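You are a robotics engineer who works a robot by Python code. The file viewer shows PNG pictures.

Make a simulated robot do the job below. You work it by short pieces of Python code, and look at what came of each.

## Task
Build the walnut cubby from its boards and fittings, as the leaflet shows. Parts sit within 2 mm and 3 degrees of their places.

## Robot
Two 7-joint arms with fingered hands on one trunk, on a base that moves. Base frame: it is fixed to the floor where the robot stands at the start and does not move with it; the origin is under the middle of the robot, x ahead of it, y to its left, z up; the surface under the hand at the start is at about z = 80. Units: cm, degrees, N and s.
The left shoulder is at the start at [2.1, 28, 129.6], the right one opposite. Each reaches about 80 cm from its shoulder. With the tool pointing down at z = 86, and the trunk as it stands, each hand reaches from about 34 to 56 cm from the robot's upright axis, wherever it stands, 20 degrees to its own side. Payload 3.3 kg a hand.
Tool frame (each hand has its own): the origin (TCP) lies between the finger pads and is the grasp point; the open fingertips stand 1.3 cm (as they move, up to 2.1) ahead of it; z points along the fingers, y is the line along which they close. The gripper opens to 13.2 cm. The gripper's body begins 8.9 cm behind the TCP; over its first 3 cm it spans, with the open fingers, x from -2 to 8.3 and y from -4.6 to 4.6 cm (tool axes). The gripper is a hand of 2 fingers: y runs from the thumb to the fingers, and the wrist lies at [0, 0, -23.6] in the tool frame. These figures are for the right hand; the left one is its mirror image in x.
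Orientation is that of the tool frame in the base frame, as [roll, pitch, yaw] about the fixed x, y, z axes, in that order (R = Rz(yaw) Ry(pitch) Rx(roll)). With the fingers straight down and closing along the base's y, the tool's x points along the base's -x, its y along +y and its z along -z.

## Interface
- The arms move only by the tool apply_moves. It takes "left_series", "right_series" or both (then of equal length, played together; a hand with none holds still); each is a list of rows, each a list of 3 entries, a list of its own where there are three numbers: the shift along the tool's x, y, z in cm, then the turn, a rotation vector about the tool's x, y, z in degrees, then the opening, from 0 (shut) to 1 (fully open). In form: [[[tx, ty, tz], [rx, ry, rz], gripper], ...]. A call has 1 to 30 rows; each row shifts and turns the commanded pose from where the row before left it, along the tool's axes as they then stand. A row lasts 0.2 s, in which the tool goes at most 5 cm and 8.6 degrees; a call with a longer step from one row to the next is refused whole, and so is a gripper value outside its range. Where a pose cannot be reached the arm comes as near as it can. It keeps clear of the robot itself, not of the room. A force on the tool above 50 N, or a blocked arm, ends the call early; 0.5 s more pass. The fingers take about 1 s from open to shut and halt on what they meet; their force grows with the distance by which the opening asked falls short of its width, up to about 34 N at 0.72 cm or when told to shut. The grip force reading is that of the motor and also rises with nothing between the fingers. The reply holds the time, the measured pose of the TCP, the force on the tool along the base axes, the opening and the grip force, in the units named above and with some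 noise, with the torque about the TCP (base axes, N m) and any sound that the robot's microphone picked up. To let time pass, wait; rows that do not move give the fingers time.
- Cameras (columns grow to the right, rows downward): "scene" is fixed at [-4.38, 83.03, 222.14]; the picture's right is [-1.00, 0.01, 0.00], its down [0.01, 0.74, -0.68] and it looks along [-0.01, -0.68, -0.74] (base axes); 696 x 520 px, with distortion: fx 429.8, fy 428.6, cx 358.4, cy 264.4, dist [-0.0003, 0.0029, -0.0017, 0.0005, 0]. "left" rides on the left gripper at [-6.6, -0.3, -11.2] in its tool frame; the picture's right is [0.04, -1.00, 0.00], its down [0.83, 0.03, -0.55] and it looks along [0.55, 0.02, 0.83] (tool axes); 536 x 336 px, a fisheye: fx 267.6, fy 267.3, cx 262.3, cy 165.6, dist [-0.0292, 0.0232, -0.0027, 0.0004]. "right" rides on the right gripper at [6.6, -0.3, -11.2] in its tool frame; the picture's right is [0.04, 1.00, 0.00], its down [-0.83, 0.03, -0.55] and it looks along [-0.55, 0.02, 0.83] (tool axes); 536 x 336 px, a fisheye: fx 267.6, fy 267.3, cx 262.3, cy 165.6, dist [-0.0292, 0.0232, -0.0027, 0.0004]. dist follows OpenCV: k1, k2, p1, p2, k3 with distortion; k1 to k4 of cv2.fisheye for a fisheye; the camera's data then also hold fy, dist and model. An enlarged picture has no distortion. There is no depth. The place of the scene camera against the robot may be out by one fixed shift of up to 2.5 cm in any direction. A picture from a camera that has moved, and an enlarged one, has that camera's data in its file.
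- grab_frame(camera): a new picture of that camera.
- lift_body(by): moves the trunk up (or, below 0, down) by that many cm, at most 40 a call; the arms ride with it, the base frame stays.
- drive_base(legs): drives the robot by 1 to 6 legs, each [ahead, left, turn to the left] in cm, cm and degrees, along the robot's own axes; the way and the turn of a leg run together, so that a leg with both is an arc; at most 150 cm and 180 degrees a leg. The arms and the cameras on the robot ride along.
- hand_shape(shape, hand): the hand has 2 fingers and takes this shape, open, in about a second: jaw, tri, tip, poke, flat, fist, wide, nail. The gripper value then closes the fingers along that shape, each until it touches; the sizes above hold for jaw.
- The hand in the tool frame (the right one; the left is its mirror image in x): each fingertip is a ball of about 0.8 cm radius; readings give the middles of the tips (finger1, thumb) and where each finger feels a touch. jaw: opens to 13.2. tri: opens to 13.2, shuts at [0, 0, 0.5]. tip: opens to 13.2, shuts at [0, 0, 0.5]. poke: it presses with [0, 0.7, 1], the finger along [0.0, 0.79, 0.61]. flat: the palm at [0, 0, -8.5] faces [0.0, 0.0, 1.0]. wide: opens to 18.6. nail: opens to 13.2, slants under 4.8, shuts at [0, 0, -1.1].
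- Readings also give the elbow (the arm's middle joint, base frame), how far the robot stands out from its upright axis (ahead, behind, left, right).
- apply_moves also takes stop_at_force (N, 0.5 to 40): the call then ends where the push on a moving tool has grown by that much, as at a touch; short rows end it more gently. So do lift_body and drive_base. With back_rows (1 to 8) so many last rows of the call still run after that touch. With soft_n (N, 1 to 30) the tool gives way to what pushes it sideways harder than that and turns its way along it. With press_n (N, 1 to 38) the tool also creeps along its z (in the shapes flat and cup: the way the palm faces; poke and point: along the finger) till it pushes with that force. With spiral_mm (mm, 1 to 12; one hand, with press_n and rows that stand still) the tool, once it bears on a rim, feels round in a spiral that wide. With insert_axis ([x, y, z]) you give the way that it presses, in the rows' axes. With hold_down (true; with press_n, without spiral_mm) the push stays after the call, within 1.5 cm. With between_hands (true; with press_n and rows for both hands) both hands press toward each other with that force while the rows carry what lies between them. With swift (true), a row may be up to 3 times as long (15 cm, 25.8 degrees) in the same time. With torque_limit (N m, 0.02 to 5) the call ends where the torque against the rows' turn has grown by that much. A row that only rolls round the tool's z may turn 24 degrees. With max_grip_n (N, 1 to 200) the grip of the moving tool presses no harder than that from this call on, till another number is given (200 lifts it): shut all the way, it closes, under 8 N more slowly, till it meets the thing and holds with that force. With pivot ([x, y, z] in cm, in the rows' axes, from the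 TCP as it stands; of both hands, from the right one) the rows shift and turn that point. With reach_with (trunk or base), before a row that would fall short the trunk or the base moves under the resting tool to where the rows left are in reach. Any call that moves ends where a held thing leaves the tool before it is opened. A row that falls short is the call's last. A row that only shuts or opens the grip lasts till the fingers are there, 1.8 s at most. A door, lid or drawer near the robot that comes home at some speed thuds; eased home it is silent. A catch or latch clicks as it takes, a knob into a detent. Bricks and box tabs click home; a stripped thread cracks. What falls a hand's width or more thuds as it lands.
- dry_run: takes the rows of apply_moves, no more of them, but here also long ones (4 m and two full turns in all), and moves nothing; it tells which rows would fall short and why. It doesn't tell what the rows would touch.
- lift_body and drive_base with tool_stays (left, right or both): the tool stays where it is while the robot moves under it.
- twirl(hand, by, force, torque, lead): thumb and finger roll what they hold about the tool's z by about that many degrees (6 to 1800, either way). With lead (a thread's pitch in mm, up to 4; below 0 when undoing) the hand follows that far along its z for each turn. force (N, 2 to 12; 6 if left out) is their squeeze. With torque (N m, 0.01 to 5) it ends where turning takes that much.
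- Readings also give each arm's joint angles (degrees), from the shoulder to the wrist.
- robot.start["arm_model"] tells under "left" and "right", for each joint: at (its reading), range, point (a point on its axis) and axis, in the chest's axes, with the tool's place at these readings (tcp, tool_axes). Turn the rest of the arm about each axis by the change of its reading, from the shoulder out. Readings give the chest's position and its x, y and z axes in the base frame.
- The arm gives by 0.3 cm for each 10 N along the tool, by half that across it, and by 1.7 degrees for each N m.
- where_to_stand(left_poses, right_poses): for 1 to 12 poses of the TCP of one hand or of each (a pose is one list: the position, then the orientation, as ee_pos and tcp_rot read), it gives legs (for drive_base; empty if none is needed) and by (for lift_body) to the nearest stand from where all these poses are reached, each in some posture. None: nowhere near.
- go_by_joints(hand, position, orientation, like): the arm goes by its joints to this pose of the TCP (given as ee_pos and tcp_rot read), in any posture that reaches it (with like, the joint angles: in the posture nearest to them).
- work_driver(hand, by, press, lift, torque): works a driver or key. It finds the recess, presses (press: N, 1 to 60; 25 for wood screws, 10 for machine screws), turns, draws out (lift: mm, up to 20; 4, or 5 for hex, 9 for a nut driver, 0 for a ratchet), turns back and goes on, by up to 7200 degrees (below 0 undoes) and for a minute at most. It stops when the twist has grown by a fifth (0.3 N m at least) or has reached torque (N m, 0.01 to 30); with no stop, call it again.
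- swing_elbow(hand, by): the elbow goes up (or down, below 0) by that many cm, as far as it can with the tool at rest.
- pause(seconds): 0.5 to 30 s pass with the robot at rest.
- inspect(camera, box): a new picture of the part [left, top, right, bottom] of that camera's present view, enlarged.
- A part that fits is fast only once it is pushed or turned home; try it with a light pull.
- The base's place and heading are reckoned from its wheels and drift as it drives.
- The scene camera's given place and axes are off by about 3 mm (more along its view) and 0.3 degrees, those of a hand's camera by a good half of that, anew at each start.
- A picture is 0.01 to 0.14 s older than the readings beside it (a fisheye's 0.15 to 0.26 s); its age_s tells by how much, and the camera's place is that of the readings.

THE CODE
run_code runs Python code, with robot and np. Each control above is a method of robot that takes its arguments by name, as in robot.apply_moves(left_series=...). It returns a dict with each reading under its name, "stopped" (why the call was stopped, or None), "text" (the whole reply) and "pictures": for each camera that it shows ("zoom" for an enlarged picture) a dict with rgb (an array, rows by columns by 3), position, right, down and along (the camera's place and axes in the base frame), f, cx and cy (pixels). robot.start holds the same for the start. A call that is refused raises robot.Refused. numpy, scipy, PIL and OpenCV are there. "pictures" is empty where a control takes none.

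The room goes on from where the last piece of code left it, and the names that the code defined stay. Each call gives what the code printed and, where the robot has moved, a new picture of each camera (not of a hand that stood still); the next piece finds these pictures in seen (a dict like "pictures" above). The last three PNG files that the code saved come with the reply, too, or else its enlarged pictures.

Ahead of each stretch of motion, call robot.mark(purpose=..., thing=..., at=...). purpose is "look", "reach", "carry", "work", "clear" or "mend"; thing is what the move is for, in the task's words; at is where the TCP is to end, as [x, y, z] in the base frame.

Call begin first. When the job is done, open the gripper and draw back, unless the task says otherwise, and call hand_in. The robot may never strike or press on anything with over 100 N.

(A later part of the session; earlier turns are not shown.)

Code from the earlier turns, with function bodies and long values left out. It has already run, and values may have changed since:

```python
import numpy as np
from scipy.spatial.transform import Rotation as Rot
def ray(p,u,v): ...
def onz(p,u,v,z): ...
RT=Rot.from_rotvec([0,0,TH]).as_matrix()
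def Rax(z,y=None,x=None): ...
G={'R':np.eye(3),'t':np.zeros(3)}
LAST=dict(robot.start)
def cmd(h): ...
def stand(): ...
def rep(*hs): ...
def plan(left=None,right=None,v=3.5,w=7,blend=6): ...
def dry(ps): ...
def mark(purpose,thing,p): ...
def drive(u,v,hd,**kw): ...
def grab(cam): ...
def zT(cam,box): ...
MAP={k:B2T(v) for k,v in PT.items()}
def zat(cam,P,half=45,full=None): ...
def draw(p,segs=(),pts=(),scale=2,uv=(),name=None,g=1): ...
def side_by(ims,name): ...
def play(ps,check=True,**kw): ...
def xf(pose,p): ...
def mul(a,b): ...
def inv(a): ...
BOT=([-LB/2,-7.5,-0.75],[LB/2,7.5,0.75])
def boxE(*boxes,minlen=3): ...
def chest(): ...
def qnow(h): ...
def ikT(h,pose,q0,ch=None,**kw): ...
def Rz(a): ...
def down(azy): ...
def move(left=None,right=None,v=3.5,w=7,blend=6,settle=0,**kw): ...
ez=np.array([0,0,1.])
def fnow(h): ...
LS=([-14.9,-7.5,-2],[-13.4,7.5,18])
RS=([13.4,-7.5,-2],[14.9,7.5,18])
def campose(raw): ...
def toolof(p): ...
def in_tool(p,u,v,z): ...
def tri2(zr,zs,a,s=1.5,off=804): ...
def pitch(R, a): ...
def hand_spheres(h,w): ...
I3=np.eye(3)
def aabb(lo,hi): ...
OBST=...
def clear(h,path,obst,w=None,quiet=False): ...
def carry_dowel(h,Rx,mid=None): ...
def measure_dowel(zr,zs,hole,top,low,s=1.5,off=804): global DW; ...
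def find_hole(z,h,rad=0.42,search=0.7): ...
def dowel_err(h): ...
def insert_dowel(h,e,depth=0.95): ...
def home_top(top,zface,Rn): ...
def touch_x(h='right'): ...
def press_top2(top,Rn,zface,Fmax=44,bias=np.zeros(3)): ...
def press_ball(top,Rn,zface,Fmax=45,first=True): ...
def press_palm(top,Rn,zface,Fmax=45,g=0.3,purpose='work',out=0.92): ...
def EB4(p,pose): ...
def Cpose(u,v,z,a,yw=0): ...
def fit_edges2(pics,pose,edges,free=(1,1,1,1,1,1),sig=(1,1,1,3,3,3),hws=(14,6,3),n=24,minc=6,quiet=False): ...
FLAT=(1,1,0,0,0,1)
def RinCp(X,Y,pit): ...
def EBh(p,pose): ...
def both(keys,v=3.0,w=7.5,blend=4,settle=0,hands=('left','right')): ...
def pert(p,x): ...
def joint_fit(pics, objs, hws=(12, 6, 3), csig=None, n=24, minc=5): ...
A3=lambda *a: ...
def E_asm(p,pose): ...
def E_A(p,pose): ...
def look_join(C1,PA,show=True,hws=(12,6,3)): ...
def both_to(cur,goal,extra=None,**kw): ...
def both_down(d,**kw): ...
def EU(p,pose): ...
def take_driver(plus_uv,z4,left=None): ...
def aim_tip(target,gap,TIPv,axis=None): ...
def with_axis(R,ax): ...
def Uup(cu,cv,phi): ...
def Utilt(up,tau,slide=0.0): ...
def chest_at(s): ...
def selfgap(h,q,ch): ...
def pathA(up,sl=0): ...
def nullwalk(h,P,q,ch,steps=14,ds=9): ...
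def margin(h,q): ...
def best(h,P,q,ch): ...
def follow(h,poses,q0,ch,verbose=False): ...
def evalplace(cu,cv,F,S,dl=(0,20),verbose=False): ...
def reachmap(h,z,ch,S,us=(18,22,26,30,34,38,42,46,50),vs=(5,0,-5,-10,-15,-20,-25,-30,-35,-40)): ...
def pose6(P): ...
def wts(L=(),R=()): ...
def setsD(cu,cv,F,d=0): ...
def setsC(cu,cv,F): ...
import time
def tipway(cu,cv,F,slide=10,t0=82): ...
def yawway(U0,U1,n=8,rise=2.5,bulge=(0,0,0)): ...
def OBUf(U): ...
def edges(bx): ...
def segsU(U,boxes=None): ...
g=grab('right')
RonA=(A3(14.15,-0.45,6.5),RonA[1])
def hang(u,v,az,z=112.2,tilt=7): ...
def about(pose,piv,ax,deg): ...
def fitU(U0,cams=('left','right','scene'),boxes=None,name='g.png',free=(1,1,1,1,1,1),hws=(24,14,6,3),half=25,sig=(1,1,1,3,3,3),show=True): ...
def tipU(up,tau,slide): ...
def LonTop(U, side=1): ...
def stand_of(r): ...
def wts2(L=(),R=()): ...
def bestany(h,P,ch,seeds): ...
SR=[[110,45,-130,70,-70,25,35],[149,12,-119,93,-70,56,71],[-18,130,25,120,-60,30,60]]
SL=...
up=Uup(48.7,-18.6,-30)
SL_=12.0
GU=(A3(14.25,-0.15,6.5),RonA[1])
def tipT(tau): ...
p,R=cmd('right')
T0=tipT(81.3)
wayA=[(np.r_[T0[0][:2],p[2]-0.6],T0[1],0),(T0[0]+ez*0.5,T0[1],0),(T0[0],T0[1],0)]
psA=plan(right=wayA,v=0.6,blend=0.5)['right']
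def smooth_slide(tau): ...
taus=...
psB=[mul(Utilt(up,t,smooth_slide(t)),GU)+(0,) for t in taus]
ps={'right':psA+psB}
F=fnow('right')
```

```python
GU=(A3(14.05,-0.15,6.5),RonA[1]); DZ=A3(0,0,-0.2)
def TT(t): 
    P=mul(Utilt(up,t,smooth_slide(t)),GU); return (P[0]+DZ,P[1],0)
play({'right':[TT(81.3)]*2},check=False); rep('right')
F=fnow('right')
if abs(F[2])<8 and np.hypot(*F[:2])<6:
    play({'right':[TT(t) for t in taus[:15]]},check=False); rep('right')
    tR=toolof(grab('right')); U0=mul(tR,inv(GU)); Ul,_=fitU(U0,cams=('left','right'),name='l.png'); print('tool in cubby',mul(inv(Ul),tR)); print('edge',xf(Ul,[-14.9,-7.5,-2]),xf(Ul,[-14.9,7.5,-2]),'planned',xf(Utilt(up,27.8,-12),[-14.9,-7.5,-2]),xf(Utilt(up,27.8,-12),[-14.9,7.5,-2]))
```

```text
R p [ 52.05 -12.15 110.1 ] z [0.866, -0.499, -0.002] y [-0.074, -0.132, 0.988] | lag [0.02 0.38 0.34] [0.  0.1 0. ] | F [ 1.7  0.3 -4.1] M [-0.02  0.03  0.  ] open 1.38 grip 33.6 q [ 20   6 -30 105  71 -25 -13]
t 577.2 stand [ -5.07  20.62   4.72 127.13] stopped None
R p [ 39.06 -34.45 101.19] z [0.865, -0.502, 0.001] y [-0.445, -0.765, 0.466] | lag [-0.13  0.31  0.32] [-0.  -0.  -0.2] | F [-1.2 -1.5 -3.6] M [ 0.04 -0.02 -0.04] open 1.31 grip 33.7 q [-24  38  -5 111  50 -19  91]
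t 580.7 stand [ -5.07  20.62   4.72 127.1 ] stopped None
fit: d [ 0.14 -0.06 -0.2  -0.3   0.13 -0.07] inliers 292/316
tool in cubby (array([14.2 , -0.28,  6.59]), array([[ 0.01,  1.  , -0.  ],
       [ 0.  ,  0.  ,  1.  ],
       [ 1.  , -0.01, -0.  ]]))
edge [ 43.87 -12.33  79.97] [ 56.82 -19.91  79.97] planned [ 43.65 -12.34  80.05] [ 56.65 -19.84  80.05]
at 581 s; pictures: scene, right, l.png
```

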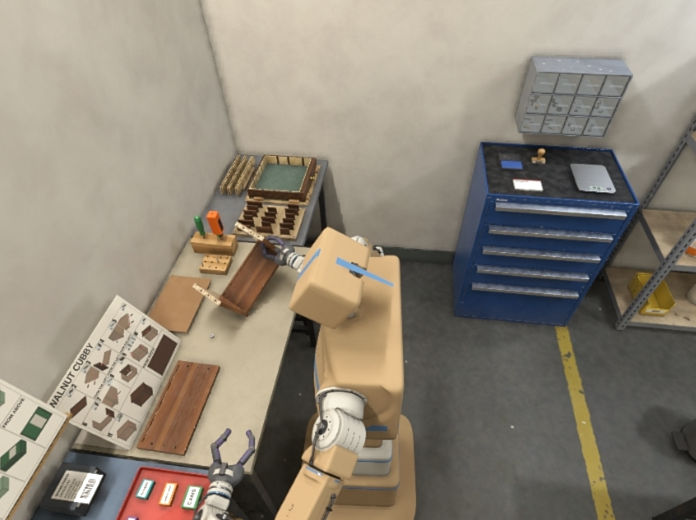

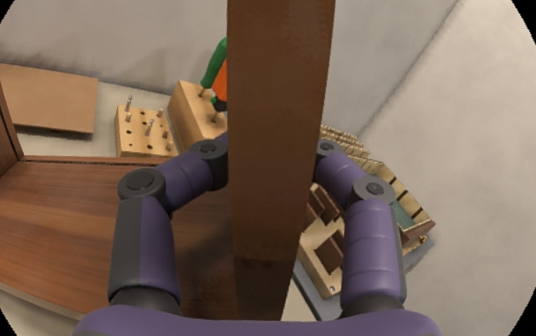

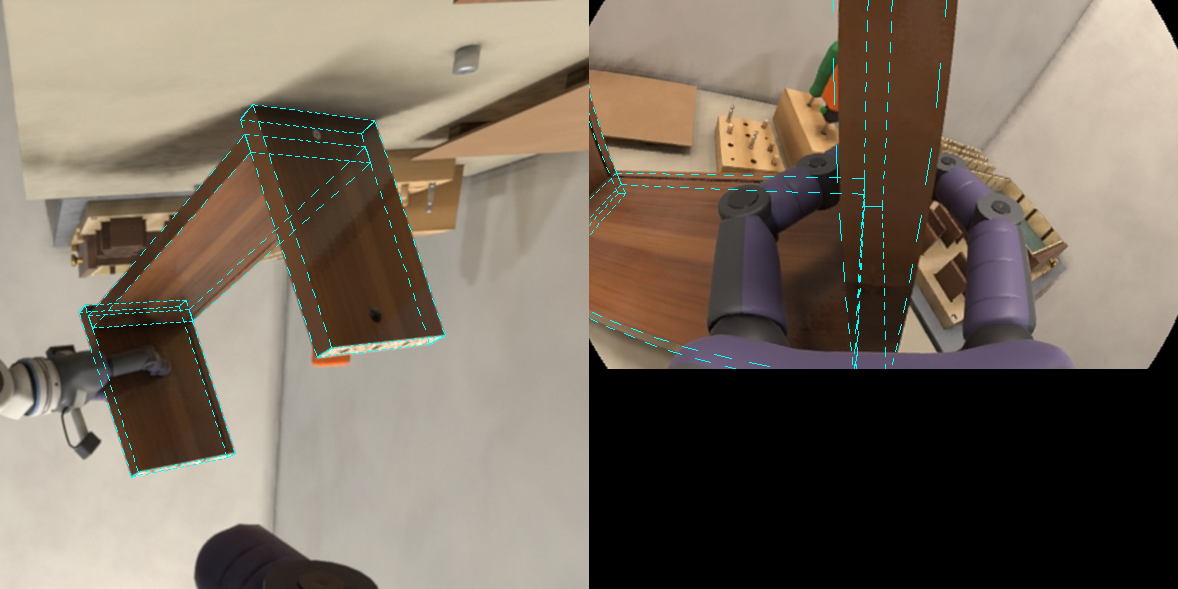

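```python
r=play({'right':[TT(t) for t in taus[15:]]+[TT(-0.2)]},check=False,stop_at_force=16); rep('right')
tR=toolof(grab('right')); U0=mul(tR,inv(GU)); Ul,_=fitU(U0,cams=('left','right'),name='l.png'); print(Ul); print('tool in cubby',mul(inv(Ul),tR))
Us,pics=fitU((np.r_[Ul[0][:2]+[0.3,-1],82.05],Rz(np.degrees(np.arctan2(Ul[1][1,0],Ul[1][0,0])))),cams=('scene',),free=FLAT,name='g.png'); print(Us)
```

```text
R p [ 41.42 -30.48  88.47] z [0.867, -0.498, 0.002] y [-0.498, -0.867, 0.001] | lag [-0.11  0.24  0.22] [-0.3  0.   0.1] | F [-0.7  0.3  0.2] M [ 0.   -0.01  0.03] open 1.3 grip 34.1 q [ -9  20 -10  78  46   5 120]
t 587.4 stand [ -5.07  20.62   4.72 127.19] stopped None
fit: d [-0.24  0.24 -0.1   0.07  0.13  1.73] inliers 272/298
(array([ 48.46, -18.34,  82.02]), array([[-0.47,  0.88,  0.  ],
       [-0.88, -0.47,  0.  ],
       [ 0.  ,  0.  ,  1.  ]]))
tool in cubby (array([14.14, -0.26,  6.6 ]), array([[-0.  ,  1.  ,  0.03],
       [-0.  , -0.03,  1.  ],
       [ 1.  , -0.  ,  0.  ]]))
fit: d [-0.21  0.4   0.    0.    0.    0.08] inliers 269/272
(array([ 48.55, -18.94,  82.05]), array([[-0.47,  0.88,  0.  ],
       [-0.88, -0.47,  0.  ],
       [ 0.  ,  0.  ,  1.  ]]))
at 587 s; pictures: scene, right, l.png, g.png
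```

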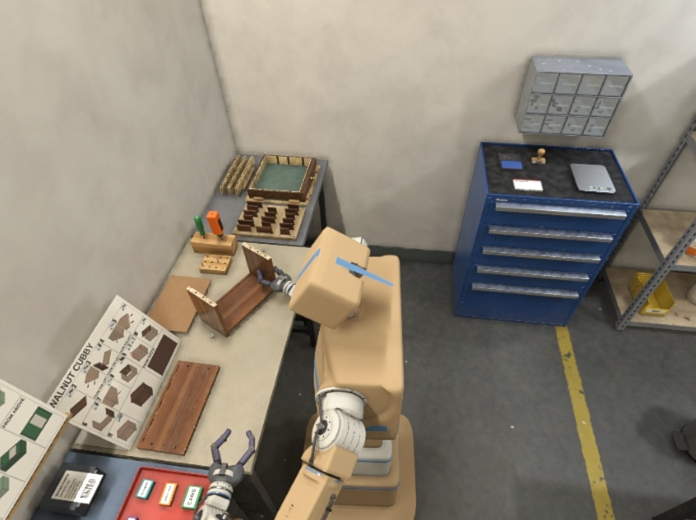

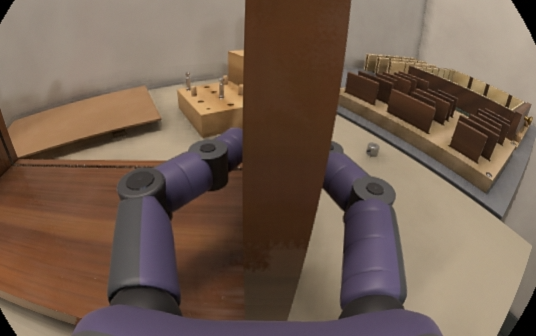

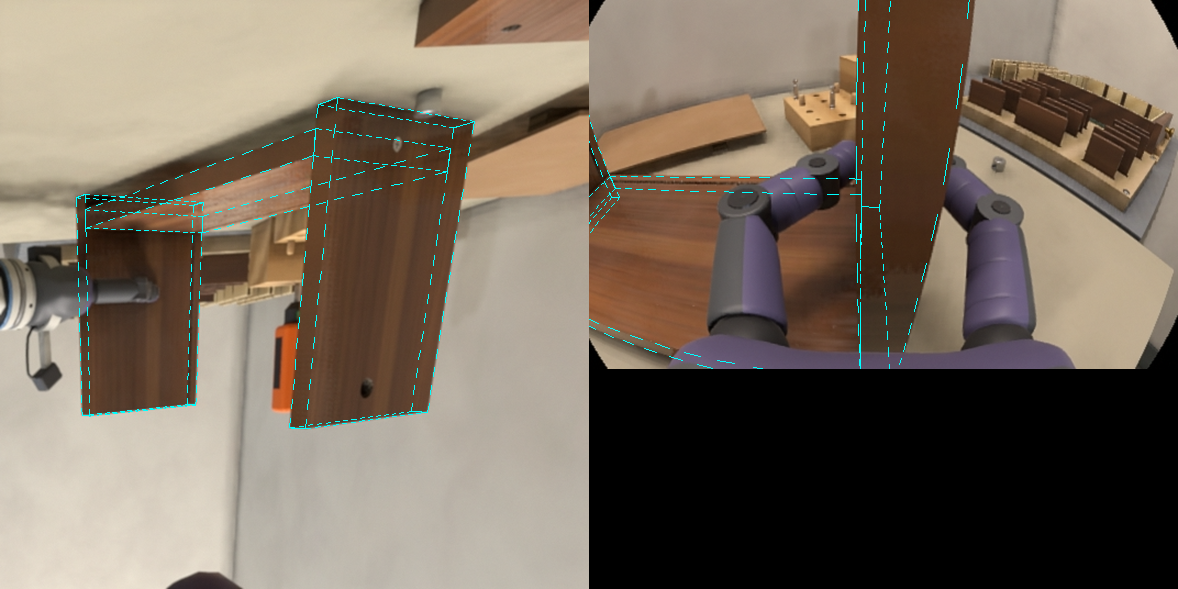

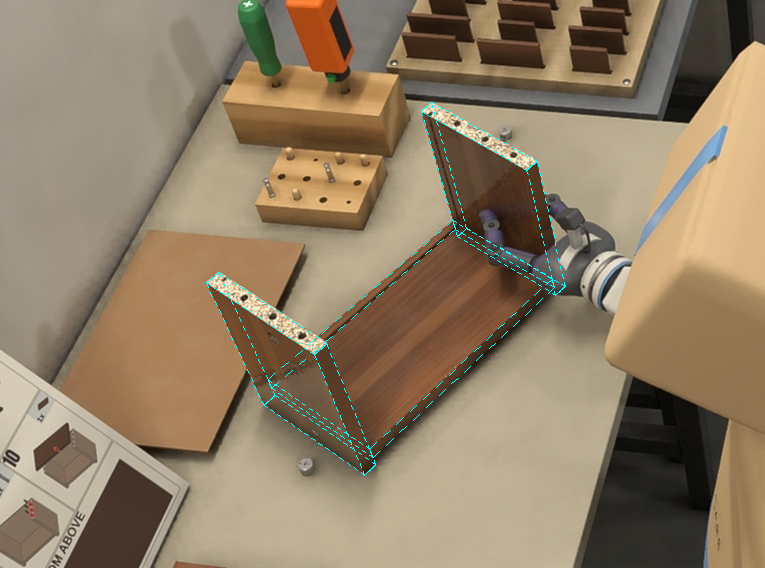

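```python
UC=Us
def feas(h,P,ch,seeds):
    b=-9
    for q in seeds:
        x,e,m_=ikT(h,P,np.array(q,float),ch,iters=30)
        if e<0.3:
            c=max(min(margin(h,y),4*selfgap(h,y,ch)) for y in nullwalk(h,P,x,ch,steps=8,ds=12)); b=max(b,c); break
    return round(b)
holes={'A1':(14.15,-5),'A2':(14.15,3),'B1':(-14.15,-5),'B2':(-14.15,3)}
PS={}
for k,(x,y) in holes.items():
    if k in('A1','B2'): PS[k+'i']=(xf(UC,[x,y,21.5]),down(62)); PS[k+'p']=(xf(UC,[x,y,9.5]),down(62))
PS['d30']=(A3(70.26,-41.42,84.2),down(45))
t0=time.time(); res=[]
for hd in(15,25,35):
  for su,sv in[(20,-40),(21,-43),(22,-45),(22.5,-43),(24,-46),(19,-43)]:
    for z in(122,128,134):
        b=A3(su,sv,0)-Rz(hd)@A3(2,-28,0); s=(b[0],b[1],hd,z); ch=chest_at(s)
        m=[feas('right',P,ch,SR) for P in PS.values()]; res.append((min(m),np.round(s,1).tolist(),m))
for r in sorted(res,key=lambda r:-r[0])[:8]: print(r)
print(list(PS),time.time()-t0)
```

```text
(-9, [10.8, -13.5, 15.0, 122.0], [-9, -9, 7, 9, 13])
(-9, [10.8, -13.5, 15.0, 128.0], [-9, 3, 9, 7, -9])
(-9, [10.8, -13.5, 15.0, 134.0], [-9, 13, 9, 2, -9])
(-9, [11.8, -16.5, 15.0, 122.0], [-9, -9, 1, 2, 19])
(-9, [11.8, -16.5, 15.0, 128.0], [-9, 5, 3, -9, 10])
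(-9, [11.8, -16.5, 15.0, 134.0], [-9, 13, 2, -9, -9])
(-9, [12.8, -18.5, 15.0, 122.0], [-9, 1, -9, -9, 18])
(-9, [12.8, -18.5, 15.0, 128.0], [-9, 7, -9, -9, 22])
['A1i', 'A1p', 'B2i', 'B2p', 'd30'] 21.795790910720825
at 587 s; pictures: none, as the robot has not moved
```

```python
print({k:np.round(v,2) for k,v in MAP.items() if not k.startswith(('d','T_'))})
zr=zT('right',[0,60,180,180]); zs=zat('scene',np.array([[64.7,-30,81.5],[83,-2,81.5],[83,-30,81.5],[64.7,-2,81.5]]),8)
PB=([-9.2,-13.8,-0.3],[9.2,13.8,0]); PP=(A3(73.9,-15.9,81.57),I3)
side_by([draw(zr,segs=segsU((PP[0]+A3(-0.1,0.6,0),I3),[PB]),scale=1.5,g=0.7),draw(zs,segs=segsU(PP,[PB]),scale=1.3)],'g.png')
```

```text
{'A_h1': array([40.09,  0.97, 81.58]), 'A_hm': array([36.1 ,  1.33, 81.58]), 'A_h2': array([32.12,  1.7 , 81.58]), 'A_c1': array([42.37, -1.21, 81.58]), 'A_c2': array([27.46,  0.1 , 81.58]), 'A_c3': array([29.16, 20.05, 81.58]), 'A_c4': array([44.17, 18.65, 81.58]), 'B_h1': array([39.14, 24.68, 81.58]), 'B_hm': array([35.13, 24.69, 81.58]), 'B_h2': array([31.14, 24.7 , 81.58]), 'B_c1': array([43.6 , 22.67, 81.58]), 'B_c2': array([28.63, 22.73, 81.58]), 'B_c3': array([28.66, 42.77, 81.58]), 'B_c4': array([43.69, 42.66, 81.58]), 'B_c1low': array([43.59, 22.62, 80.05]), 'B_c2low': array([28.61, 22.72, 80.05]), 'Bo_nr': array([ 39.19, -42.68,  81.58]), 'Bo_nl': array([ 39.28, -16.04,  81.58]), 'Bo_fl': array([ 54.26, -16.07,  81.58]), 'Bo_fr': array([ 54.16, -42.73,  81.58]), 'H_nl': array([ 59.73, -33.97,  83.08]), 'H_nr': array([ 59.72, -42.9 ,  83.09]), 'H_fl': array([ 71.68, -33.9 ,  83.08]), 'H_fr': array([ 71.74, -42.85,  83.07]), 'H_nl0': array([ 59.76, -34.  ,  80.05]), 'H_nr0': array([ 59.75, -42.91,  80.05]), 'scr1': array([ 61.26, -35.35,  83.94]), 'scr2': array([ 67.29, -41.33,  83.91]),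 'bolt1': array([ 64.23, -38.41,  85.9 ]), 'bolt2': array([ 70.23, -35.41,  85.86]), 'P_nr': array([ 64.85, -29.89,  81.54]), 'P_nl': array([64.9 , -2.11, 81.62]), 'P_fr': array([ 83.1 , -29.93,  81.6 ]), 'S_fl': array([ 79.01, -45.76,  86.99]), 'S_hole': array([ 65.39, -49.28,  86.98]), 'S_nl0': array([ 60.12, -45.8 ,  80.06]), 'cam1': array([54.8 , -2.14, 81.15]), 'tab_nl': array([25.71, 44.63, 80.05]), 'tab_nr': array([ 25.46, -55.08,  80.05]), 'cam2': array([ 47.64, -50.53,  81.04]), 'h00': array([ 61.26, -41.45,  83.08]), 'h01': array([ 61.24, -38.46,  83.07]), 'h10': array([ 64.26, -41.43,  83.09]), 'h12': array([ 64.23, -35.43,  83.08]), 'h22': array([ 67.23, -35.42,  83.08]), 'h32': array([ 70.24, -35.39,  83.08])}
at 587 s; pictures: g.png
```

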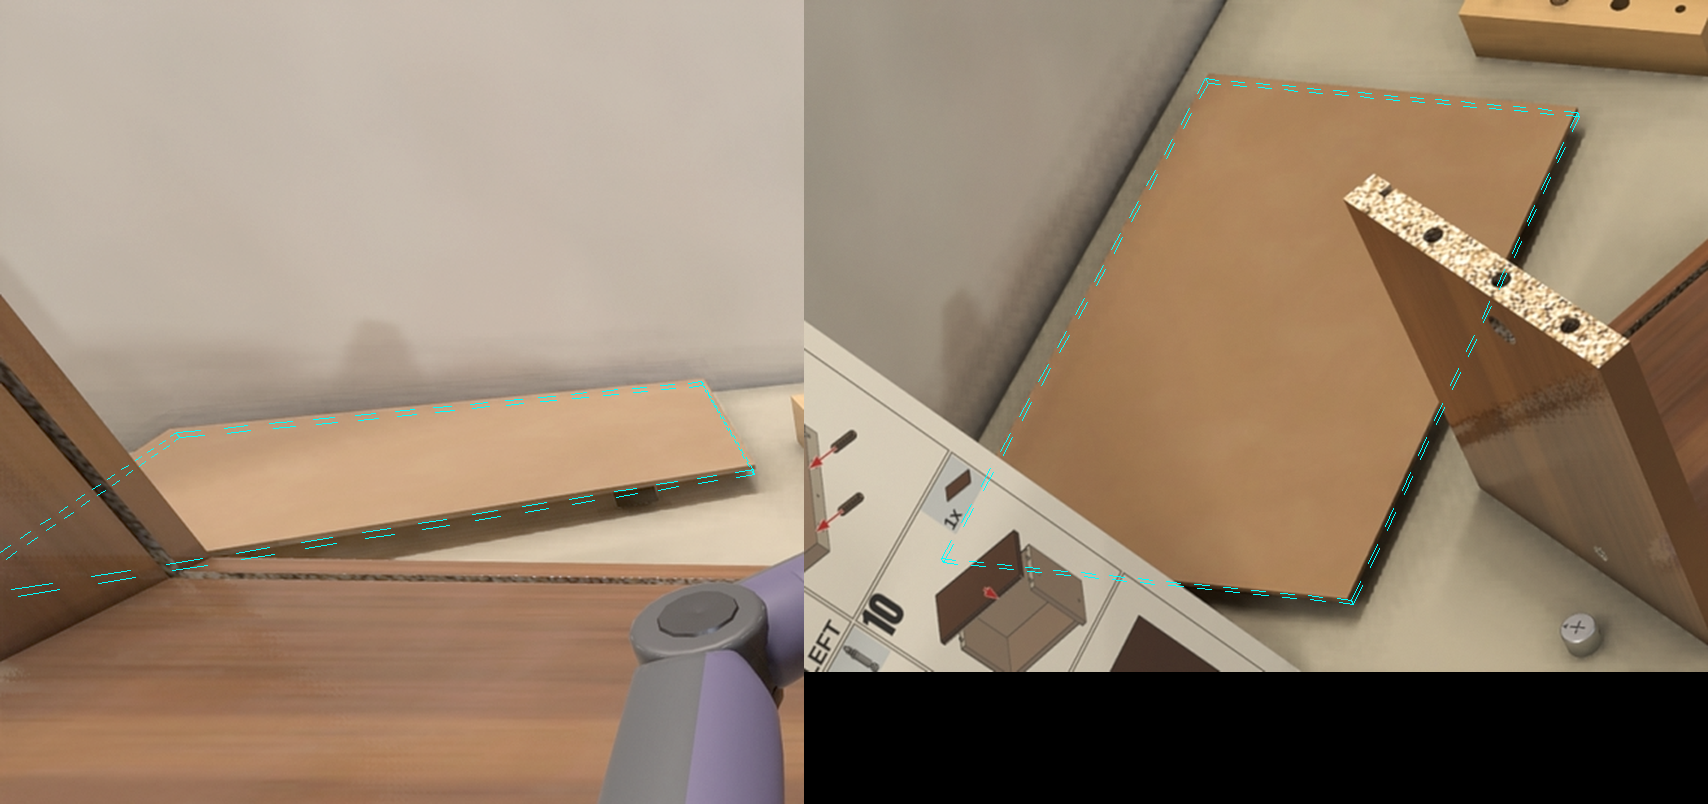

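```python
def in_tool_x(p,u,v,x):
    o,d=ray(p,u,v); mi=inv(toolof(p)); ot,dt=xf(mi,o),mi[1]@d; return ot+dt*(x-ot[0])/dt[0]
for nm,(u,v),x in [('tip',(200,143),0),('tip',(322,148),0),('dip',(171,148),1),('dip',(361,152),1),('pip',(114,190),1.1),('pip',(402,195),1.1)]: print('w4.8',nm,in_tool_x(g,u,v,x))
for nm,(u,v),x in [('dip',(208,149),1),('dip',(323,147),1),('pip',(141,182),1.1),('pip',(374,189),1.1)]: print('w1.4',nm,in_tool_x(g,u,v,x))
# outline of the thumb at w=4.8
for u,v in [(213,140),(205,128),(190,128),(207,160),(193,178),(165,190),(150,207),(157,250),(172,290),(97,200),(100,250),(105,300),(120,172),(150,150)]: print((u,v),in_tool_x(g,u,v,0))
draw(g,scale=2.5,name='g.png')
```

```text
w4.8 tip [ 0.   -3.19  0.48]
w4.8 tip [0.   3.07 0.35]
w4.8 dip [ 1.   -3.95 -1.79]
w4.8 dip [ 1.    4.35 -1.62]
w4.8 pip [ 1.1  -5.24 -4.91]
w4.8 pip [ 1.1   5.   -4.74]
w1.4 dip [ 1.   -2.3  -1.82]
w1.4 dip [ 1.    2.63 -1.33]
w1.4 pip [ 1.1  -4.34 -4.37]
w1.4 pip [ 1.1   3.94 -4.39]
(213, 140) [ 0.   -2.56  0.82]
(205, 128) [ 0.   -3.25  2.25]
(190, 128) [ 0.   -4.14  2.23]
(207, 160) [ 0.   -2.54 -1.12]
(193, 178) [ 0.   -2.9  -2.54]
(165, 190) [ 0.   -3.9  -3.41]
(150, 207) [ 0.   -4.21 -4.46]
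(157, 250) [ 0.   -3.34 -6.43]
(172, 290) [-0.   -2.53 -7.81]
(97, 200) [ 0.   -6.75 -4.34]
(100, 250) [ 0.   -5.39 -6.77]
(105, 300) [ 0.   -4.46 -8.53]
(120, 172) [ 0.   -6.53 -2.32]
(150, 150) [ 0.   -5.7  -0.32]
at 587 s; pictures: g.png
```

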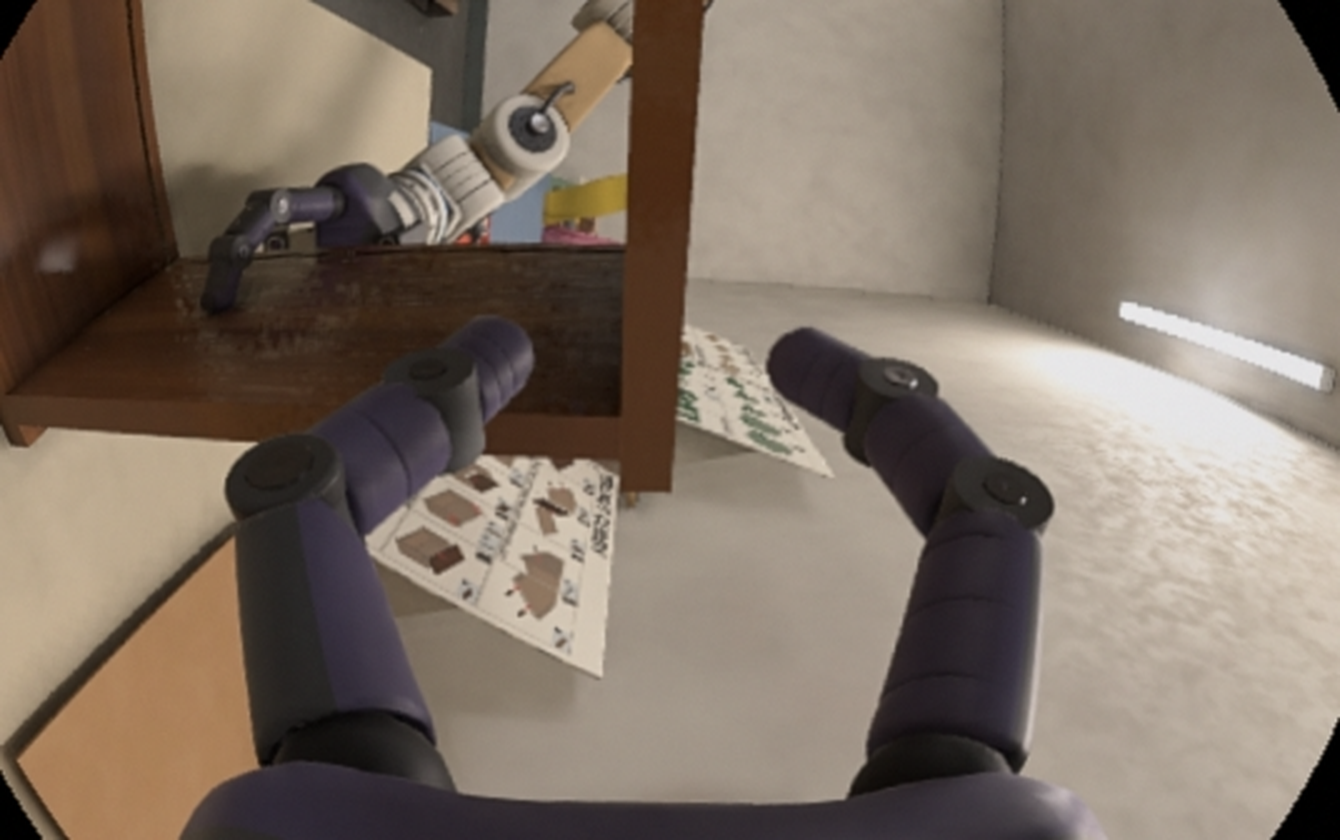

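```python
def Rpan(az,th):
    z=Rz(az)@A3(np.cos(np.radians(th)),0,-np.sin(np.radians(th))); x=Rz(az)@A3(0,1,0); return np.c_[x,np.cross(z,x),z]
def bytip(c,az,th,w):
    R=Rpan(az,th); return (np.array(c,float)-R@A3(0,-(w/2+0.85),0.5),R,w/13.2)
def slerp(R0,R1,t): return Rot.from_rotvec(t*Rot.from_matrix(R1@R0.T).as_rotvec()).as_matrix()@R0
AZP=12
p,R=cmd('right'); W3=(A3(56,-19,97.5),Rpan(AZP,55),0.3)
way=[(p-R[:,2]*9.8+ez*0.5,R,0.3),(A3(37,-20.5,95),slerp(R,W3[1],0.45),0.3),W3]
ps=plan(right=way,blend=3); dry(ps); ob=dict(OBST); ob.update(OBUf(Ul)); clear('right',ps['right'][3:],ob)
ob=dict(OBST); ob.update(OBUf(UC))
seq=[bytip((63.4,-17.6,86),AZP,55,4),bytip((63.6,-17.5,80.95),AZP,53,4),bytip((66.3,-17.5,80.95),AZP,42,4),bytip((67.2,-17.5,82.5),AZP,30,4),bytip((69.5,-17.5,84),AZP,20,4)]
for x in seq: clear('right',[x],ob)
ch=chest_at((10.9,-12,15,127)); q,e,m_=ikT('right',W3[:2],np.array([60,40,-80,110,0,60,120.]),ch,iters=60)
follow('right',[W3[:2]]+[x[:2] for x in seq],q,ch,verbose=True)
```

```text
dry(23): every row is in reach
right fingertips at the last pose, as now bent (base frame): [[54.6, -26.2, 98.0], [52.5, -26.3, 96.6]]
right {'table': (5.8, 0, [-3.0, -0.3, -13.5]), 'bot': (5.7, 0, [0.0, -2.8, 0.5]), 'A': (0.2, 3, [0.0, 2.8, 0.5])}
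right {'table': (5.1, 0, [0.0, -2.8, 0.5]), 'bot': (4.5, 0, [0.0, -3.8, -1.5]), 'B': (1.3, 0, [6.6, -0.3, -11.4])}
right {'table': (0.1, 0, [0.0, -2.8, 0.5]), 'bot': (0.7, 0, [0.0, -4.9, -4.5]), 'B': (1.4, 0, [6.6, -0.3, -11.4])}
right {'table': (0.1, 0, [0.0, -2.8, 0.5]), 'bot': (2.1, 0, [0.0, -4.4, -6.2]), 'B': (1.4, 0, [6.6, -0.3, -11.4])}
right {'table': (1.6, 0, [0.0, -3.8, -1.5]), 'bot': (2.5, 0, [0.0, -4.4, -6.2]), 'B': (2.2, 0, [6.6, -0.3, -11.4]), 'A': (5.8, 0, [0.0, 0.0, -25.0])}
right {'table': (2.6, 0, [0.0, -4.9, -4.5]), 'bot': (3.6, 0, [0.0, -2.4, -10.7]), 'B': (1.9, 0, [6.6, -0.3, -11.4]), 'A': (5.3, 0, [0.0, 0.0, -25.0])}
    [ 56.  -19.   97.5] [  95   21 -105  125  -84  -38  172] e9.1 m0 gap9.3
    [ 65.4 -17.2  88. ] [ 31  16 -32  92 -46 -76  81] e0.0 m38 gap11.7
    [ 65.5 -17.1  83.1] [ 44  26 -64  85 -34 -61  99] e0.0 m48 gap14.4
    [ 67.8 -17.2  83.4] [ 50  29 -86  85  -6 -58  93] e0.0 m51 gap14.8
    [ 68.2 -17.3  85.2] [ 43  28 -91  85  33 -55  65] e0.0 m50 gap13.0
    [ 70.  -17.4  86.8] [ 25  19 -65  78  43 -34  36] e0.0 m40 gap10.7
at 587 s; pictures: scene
```

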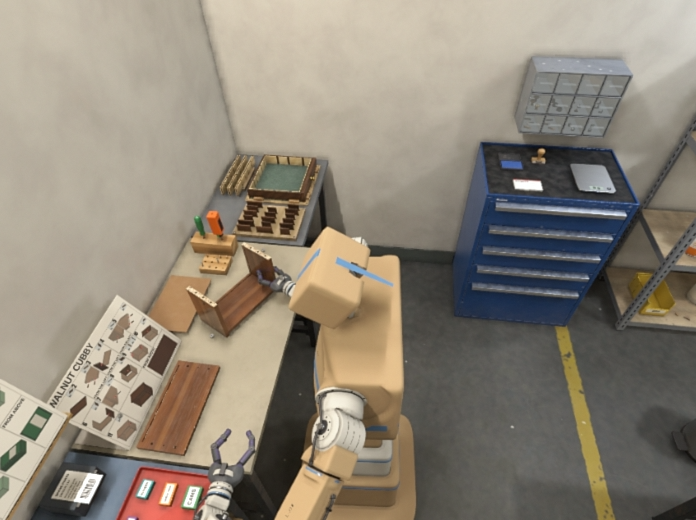

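```python
AZP=16
W3=(A3(57,-19.3,97),Rpan(AZP,55),0.3)
way=[(p-R[:,2]*11.3+ez*0.5,R,0.32),(A3(36,-20.5,95),slerp(R,W3[1],0.45),0.3),W3]
ps=plan(right=way,blend=2); dry(ps); ob=dict(OBST); ob.update(OBUf(Ul)); clear('right',ps['right'][1:],ob)
ob=dict(OBST); ob.update(OBUf(UC))
seq=[bytip((63.4,-17.4,86),AZP,55,4),bytip((63.6,-17.3,80.95),AZP,53,4),bytip((66.3,-17.3,80.95),AZP,42,4),bytip((67.2,-17.3,82.5),AZP,30,4),bytip((69.5,-17.3,84),AZP,20,4)]
for x in seq: clear('right',[x],ob)
w,q=follow('right',[x[:2] for x in ps['right'][::3]]+[W3[:2]],qnow('right'),chest()); print(w,q.round())
for t in (0.25,0.5,0.75,1):
    s=np.array(stand())*(1-t)+np.array([10.9,-12,15,127.2])*t; w,q=follow('right',[W3[:2]],q,chest_at(s)); print(t,w,q.round())
```

```text
dry(24): every row is in reach
right fingertips at the last pose, as now bent (base frame): [[55.5, -26.5, 97.4], [53.4, -26.8, 96.1]]
right {'table': (3.9, 0, [-3.0, -0.3, -13.5]), 'bot': (4.5, 0, [0.0, -4.2, -4.5]), 'A': (-0.2, 0, [0.0, 1.4, 0.5])}
right {'table': (5.1, 0, [0.0, -2.8, 0.5]), 'bot': (4.5, 0, [0.0, -3.8, -1.5]), 'B': (1.7, 0, [6.6, -0.3, -11.4])}
right {'table': (0.1, 0, [0.0, -2.8, 0.5]), 'bot': (0.8, 0, [0.0, -4.9, -4.5]), 'B': (1.8, 0, [6.6, -0.3, -11.4])}
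right {'table': (0.1, 0, [0.0, -2.8, 0.5]), 'bot': (2.2, 0, [0.0, -4.4, -6.2]), 'B': (1.9, 0, [6.6, -0.3, -11.4])}
right {'table': (1.6, 0, [0.0, -3.8, -1.5]), 'bot': (2.7, 0, [0.0, -4.4, -6.2]), 'B': (2.8, 0, [6.6, -0.3, -11.4]), 'A': (4.9, 0, [0.0, 0.0, -25.0])}
right {'table': (2.6, 0, [0.0, -4.9, -4.5]), 'bot': (3.8, 0, [0.0, -2.4, -10.7]), 'B': (2.6, 0, [6.6, -0.3, -11.4]), 'A': (4.3, 0, [0.0, 0.0, -25.0])}
[ 0.  25.3 12.4] [  90.   53. -103.   66.  -42.    3.   95.]
0.25 [ 0.  39.8 28.1] [  91.   59. -104.   92.  -44.  -14.  110.]
0.5 [ 0.  34.5 22.8] [  97.   55. -112.  110.  -47.  -26.  131.]
0.75 [ 0.  17.5 15.8] [  91.   45. -102.  120.  -65.  -38.  155.]
1 [ 4.3  0.  10.5] [ 89.  27. -99. 123. -84. -41. 172.]
at 587 s; pictures: scene
```

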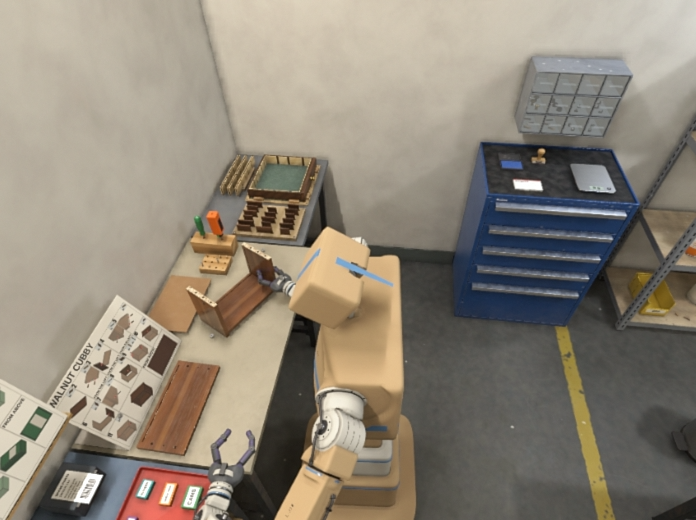

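```python
SR2=SR+[[31,16,-32,92,-46,-76,81]]
PS={'A1i':(xf(UC,[14.15,-5,21.5]),down(62)),'A1p':(xf(UC,[14.15,-5,9.5]),down(62)),'A2i':(xf(UC,[14.15,3,21.5]),down(62)),'d10':(A3(64.23,-41.42,84.2),down(90)),
    'panHi':(xf(UC,[0,6.4,35]),down(151.8)),'panLo':(xf(UC,[0,6.4,15.5]),down(151.8)),'pick':seq[1][:2]}
res=[]
for u in(5,7.5,10):
  for v in(-12,-8,-4):
    for hd in(0,8,16):
        s=(u,v,hd,127.2); ch=chest_at(s); m=[feas('right',P,ch,SR2 if k!='pick' else SR2[::-1]) for k,P in PS.items()]; res.append((min(m),s,m))
for r in sorted(res,key=lambda r:-r[0])[:8]: print(r)
print(list(PS))
```

```text
(12, (10, -12, 0, 127.2), [12, 19, 22, 23, 13, 21, 28])
(9, (10, -8, 0, 127.2), [9, 16, 20, 17, 14, 23, 35])
(8, (7.5, -12, 8, 127.2), [8, 15, 19, 29, 13, 22, 38])
(5, (7.5, -8, 8, 127.2), [5, 13, 16, 29, 11, 22, 45])
(4, (5, -12, 16, 127.2), [4, 12, 15, 8, 10, 21, 48])
(3, (7.5, -4, 8, 127.2), [3, 11, 13, 28, 9, 21, 51])
(3, (10, -12, 8, 127.2), [3, 10, 17, 21, 15, 23, 40])
(1, (5, -8, 16, 127.2), [1, 9, 11, 4, 8, 20, 52])
['A1i', 'A1p', 'A2i', 'd10', 'panHi', 'panLo', 'pick']
at 587 s; pictures: none, as the robot has not moved
```

```python
S1a=(10,-11,0)
W3=(A3(57,-19.3,96),Rpan(AZP,50),0.3)
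way=[(p-R[:,2]*11.3+ez*0.5,R,0.32),(A3(36,-20.5,95),slerp(R,W3[1],0.45),0.3),W3]
ps=plan(right=way,blend=2)
w,q=follow('right',[x[:2] for x in ps['right'][::3]]+[W3[:2]],qnow('right'),chest()); ok=True
for t in (0.25,0.5,0.75,1):
    s=np.array(stand())*(1-t)+np.r_[S1a,127.2]*t; w,q=follow('right',[W3[:2]],q,chest_at(s)); print(t,w,q.round()); ok&=w[0]<0.3
if ok:
    mark('clear','cubby',way[0][0]); play({'right':[(p,R,0.3)]},check=False)
    mark('reach','back panel',W3[0]); move(right=way,blend=2); rep('right')
    r=drive(*S1a,tool_stays='right'); rep()
```

```text
0.25 [ 0.  47.  27.4] [ 84.  55. -99.  89. -37. -16. 104.]
0.5 [ 0.  41.9 22.5] [ 84.  48. -99. 101. -42. -29. 118.]
0.75 [ 0.  34.4 17.1] [  90.   34. -106.  107.  -48.  -38.  138.]
1 [ 0.  17.4 13.3] [ 85.  18. -99. 106. -65. -45. 155.]
R p [ 57.19 -18.99  95.92] z [0.619, 0.178, -0.765] y [0.735, 0.211, 0.644] | lag [ 0.19  0.31 -0.08] [ 0.  -0.1  0. ] | F [ 0.4  0.7 -0.5] M [-0.05  0.01 -0.01] open 4.03 grip 0.1 q [ 53  50 -38  67 -57 -21  68]
t 594.0 stand [ -5.07  20.62   4.72 127.32] stopped None
L p [43.61  6.33 98.7 ] z [-0.024, -0.985, -0.17] y [-1.0, 0.027, -0.014] | lag [0. 0. 0.] [0. 0. 0.] | F [0.2 0.2 0. ] M [-0.02  0.06  0.  ] open 4.25 grip 0.1 q [ 49  63 -79  95 -23  52 -53]
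R p [ 57.81 -19.41  95.97] z [0.617, 0.176, -0.767] y [0.736, 0.215, 0.641] | lag [0. 0. 0.] [0. 0. 0.] | F [ 0.1 -0.7  0.5] M [-0.    0.03 -0.04] open 4.03 grip 0.1 q [ 65  16 -70 103 -84 -58 145]
t 601.5 stand [ 10.16 -12.15   0.12 127.29] stopped None
at 601 s; pictures: scene, right, left
```

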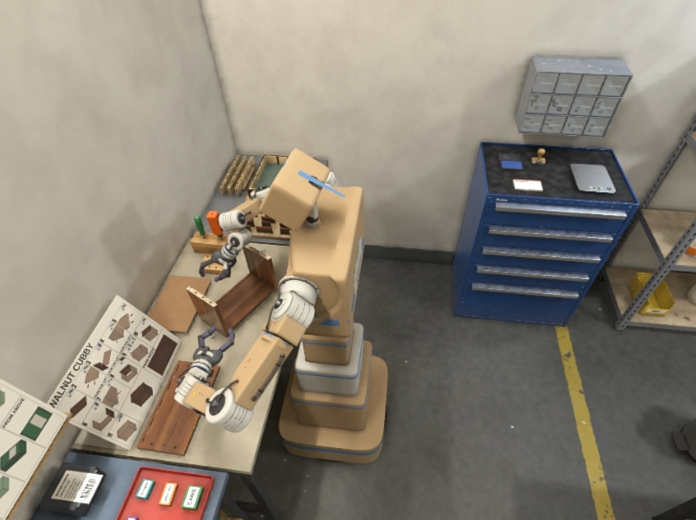

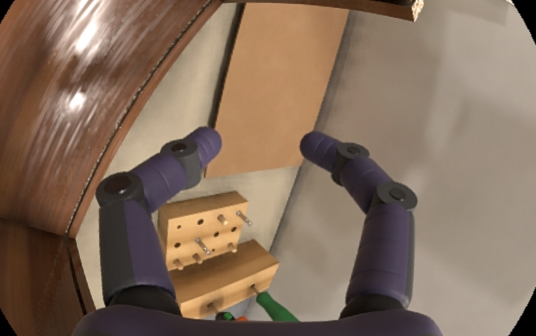

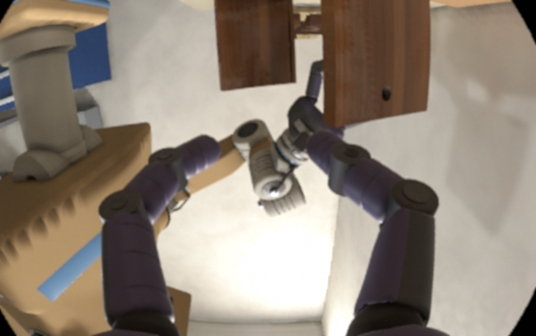

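```python
def rereg(Uh,Us_):
    # Uh: pose seen by hand cameras in the present frame, Us_: true pose. Update G so that both agree.
    D=mul(Uh,inv(Us_)); yaw=np.degrees(np.arctan2(D[1][1,0],D[1][0,0])); Rd=Rz(yaw); td=Uh[0]-Rd@Us_[0]; td[2]=0
    M=G['R']@RT; G['t']=G['t']+M@td; G['R']=M@Rd@RT.T; print('rereg: yaw %.2f shift at object'%yaw,(Uh[0]-Us_[0]))
UC,_=fitU(UC,cams=('scene',),free=FLAT,show=False)
gr=grab('right'); zr1=zT('right',[0,0,300,336]); zl=zT('left',[190,0,450,140])
Ur,ms=fit_edges2([gr,zr1],UC,boxE(BOT,LS,RS),free=(1,1,1,0,0,1),hws=(30,14,6,3)); Ulf,msl=fit_edges2([zl],UC,boxE(BOT,LS,RS),free=(1,1,1,0,0,1),hws=(30,14,6,3))
print(UC[0],np.degrees(np.arctan2(UC[1][1,1],UC[1][0,1])))
side_by([draw(gr,segs=segsU(Ur),scale=1.6),draw(zl,segs=segsU(Ulf),scale=1.2)],'g.png')
zh=zT('right',[150,170,290,310]); draw(zh,pts=[MAP[k] for k in('H_nl','H_nr','H_fl','H_fr','bolt1','bolt2','P_nr','h01','h12')],scale=1.6,name='h.png')
```

```text
fit: d [-0.01 -0.    0.    0.    0.   -0.02] inliers 274/280
fit: d [ 0.31 -0.09 -0.14  0.    0.    0.14] inliers 123/173
fit: d [ 0.38 -0.3  -0.01  0.    0.   -0.08] inliers 223/223
[ 48.54 -18.95  82.05] -28.13840273728643
at 601 s; pictures: g.png, h.png
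```

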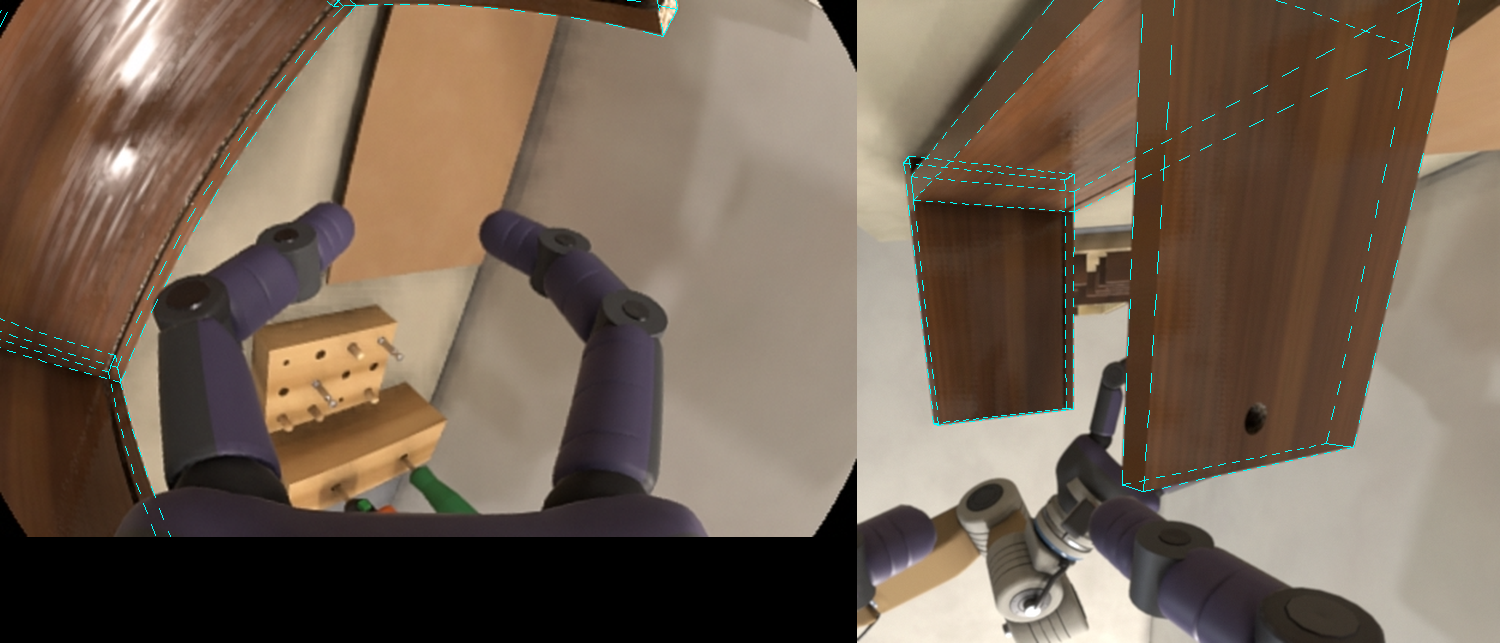

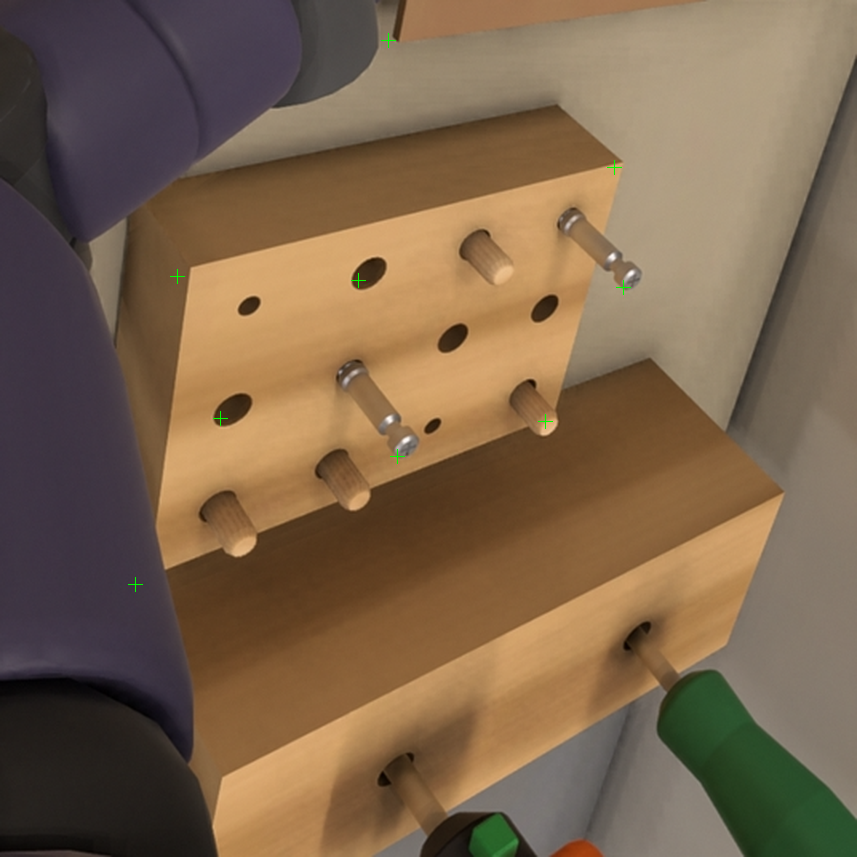

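```python
for k,(u,v) in {'h12':(369,273),'h01':(233,410),'H_nl':(190,268),'H_fl':(622,163)}.items(): print(k,onz(zh,u/1.6,v/1.6,83.08)-MAP[k])
rereg((UC[0]+A3(0.32,-0.08,0),UC[1]),UC)
seq=[bytip((63.2,-17.4,86),AZP,55,4),bytip((63.4,-17.3,81.5),AZP,54,4)]
ob=dict(OBST); ob.update(OBUf(UC))
ps=plan(right=seq,v=2.5,blend=2); dry(ps); clear('right',ps['right'],ob)
mark('reach','back panel',seq[-1][0]); ps['right']+=[ps['right'][-1]]; play(ps); rep('right')
z=zT('right',[150,80,290,200]); t=toolof(z); c=xf(t,[0,-2.85,0.5]); print('thumb',c, LAST['right_fingertips'])
draw(z,segs=[(A3(64.87,-29.9,zz),A3(64.87,-2.1,zz)) for zz in(81.57,81.27)],pts=[c],scale=1.5,name='z.png')
```

```text
h12 [ 0.25  0.14 -0.  ]
h01 [0.28 0.15 0.01]
H_nl [0.26 0.15 0.  ]
H_fl [0.23 0.11 0.  ]
rereg: yaw 0.00 shift at object [ 0.32 -0.08  0.  ]
dry(9): every row is in reach
right fingertips at the last pose, as now bent (base frame): [[65.5, -25.2, 85.0], [61.1, -25.8, 81.7]]
right {'table': (0.6, 8, [0.0, -2.8, 0.5]), 'bot': (1.0, 8, [0.0, -4.9, -4.5]), 'B': (1.7, 7, [6.6, -0.3, -11.4])}
R p [ 65.2  -16.6   83.86] z [0.564, 0.165, -0.809] y [0.776, 0.227, 0.588] | lag [-0.14  0.15  0.28] [-0.  -0.   0.3] | F [-1.2 -1.   0.7] M [-0.02  0.03  0.02] open 4.03 grip 0.1 q [ 62   7 -85  62 -37 -41 102]
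t 604.2 stand [  9.84 -12.06   0.12 127.17] stopped None
thumb [ 63.38 -17.06  81.7 ] [[0.02, 2.8, 0.48], [-0.01, -2.83, 0.53]]
at 604 s; pictures: scene, right, z.png
```

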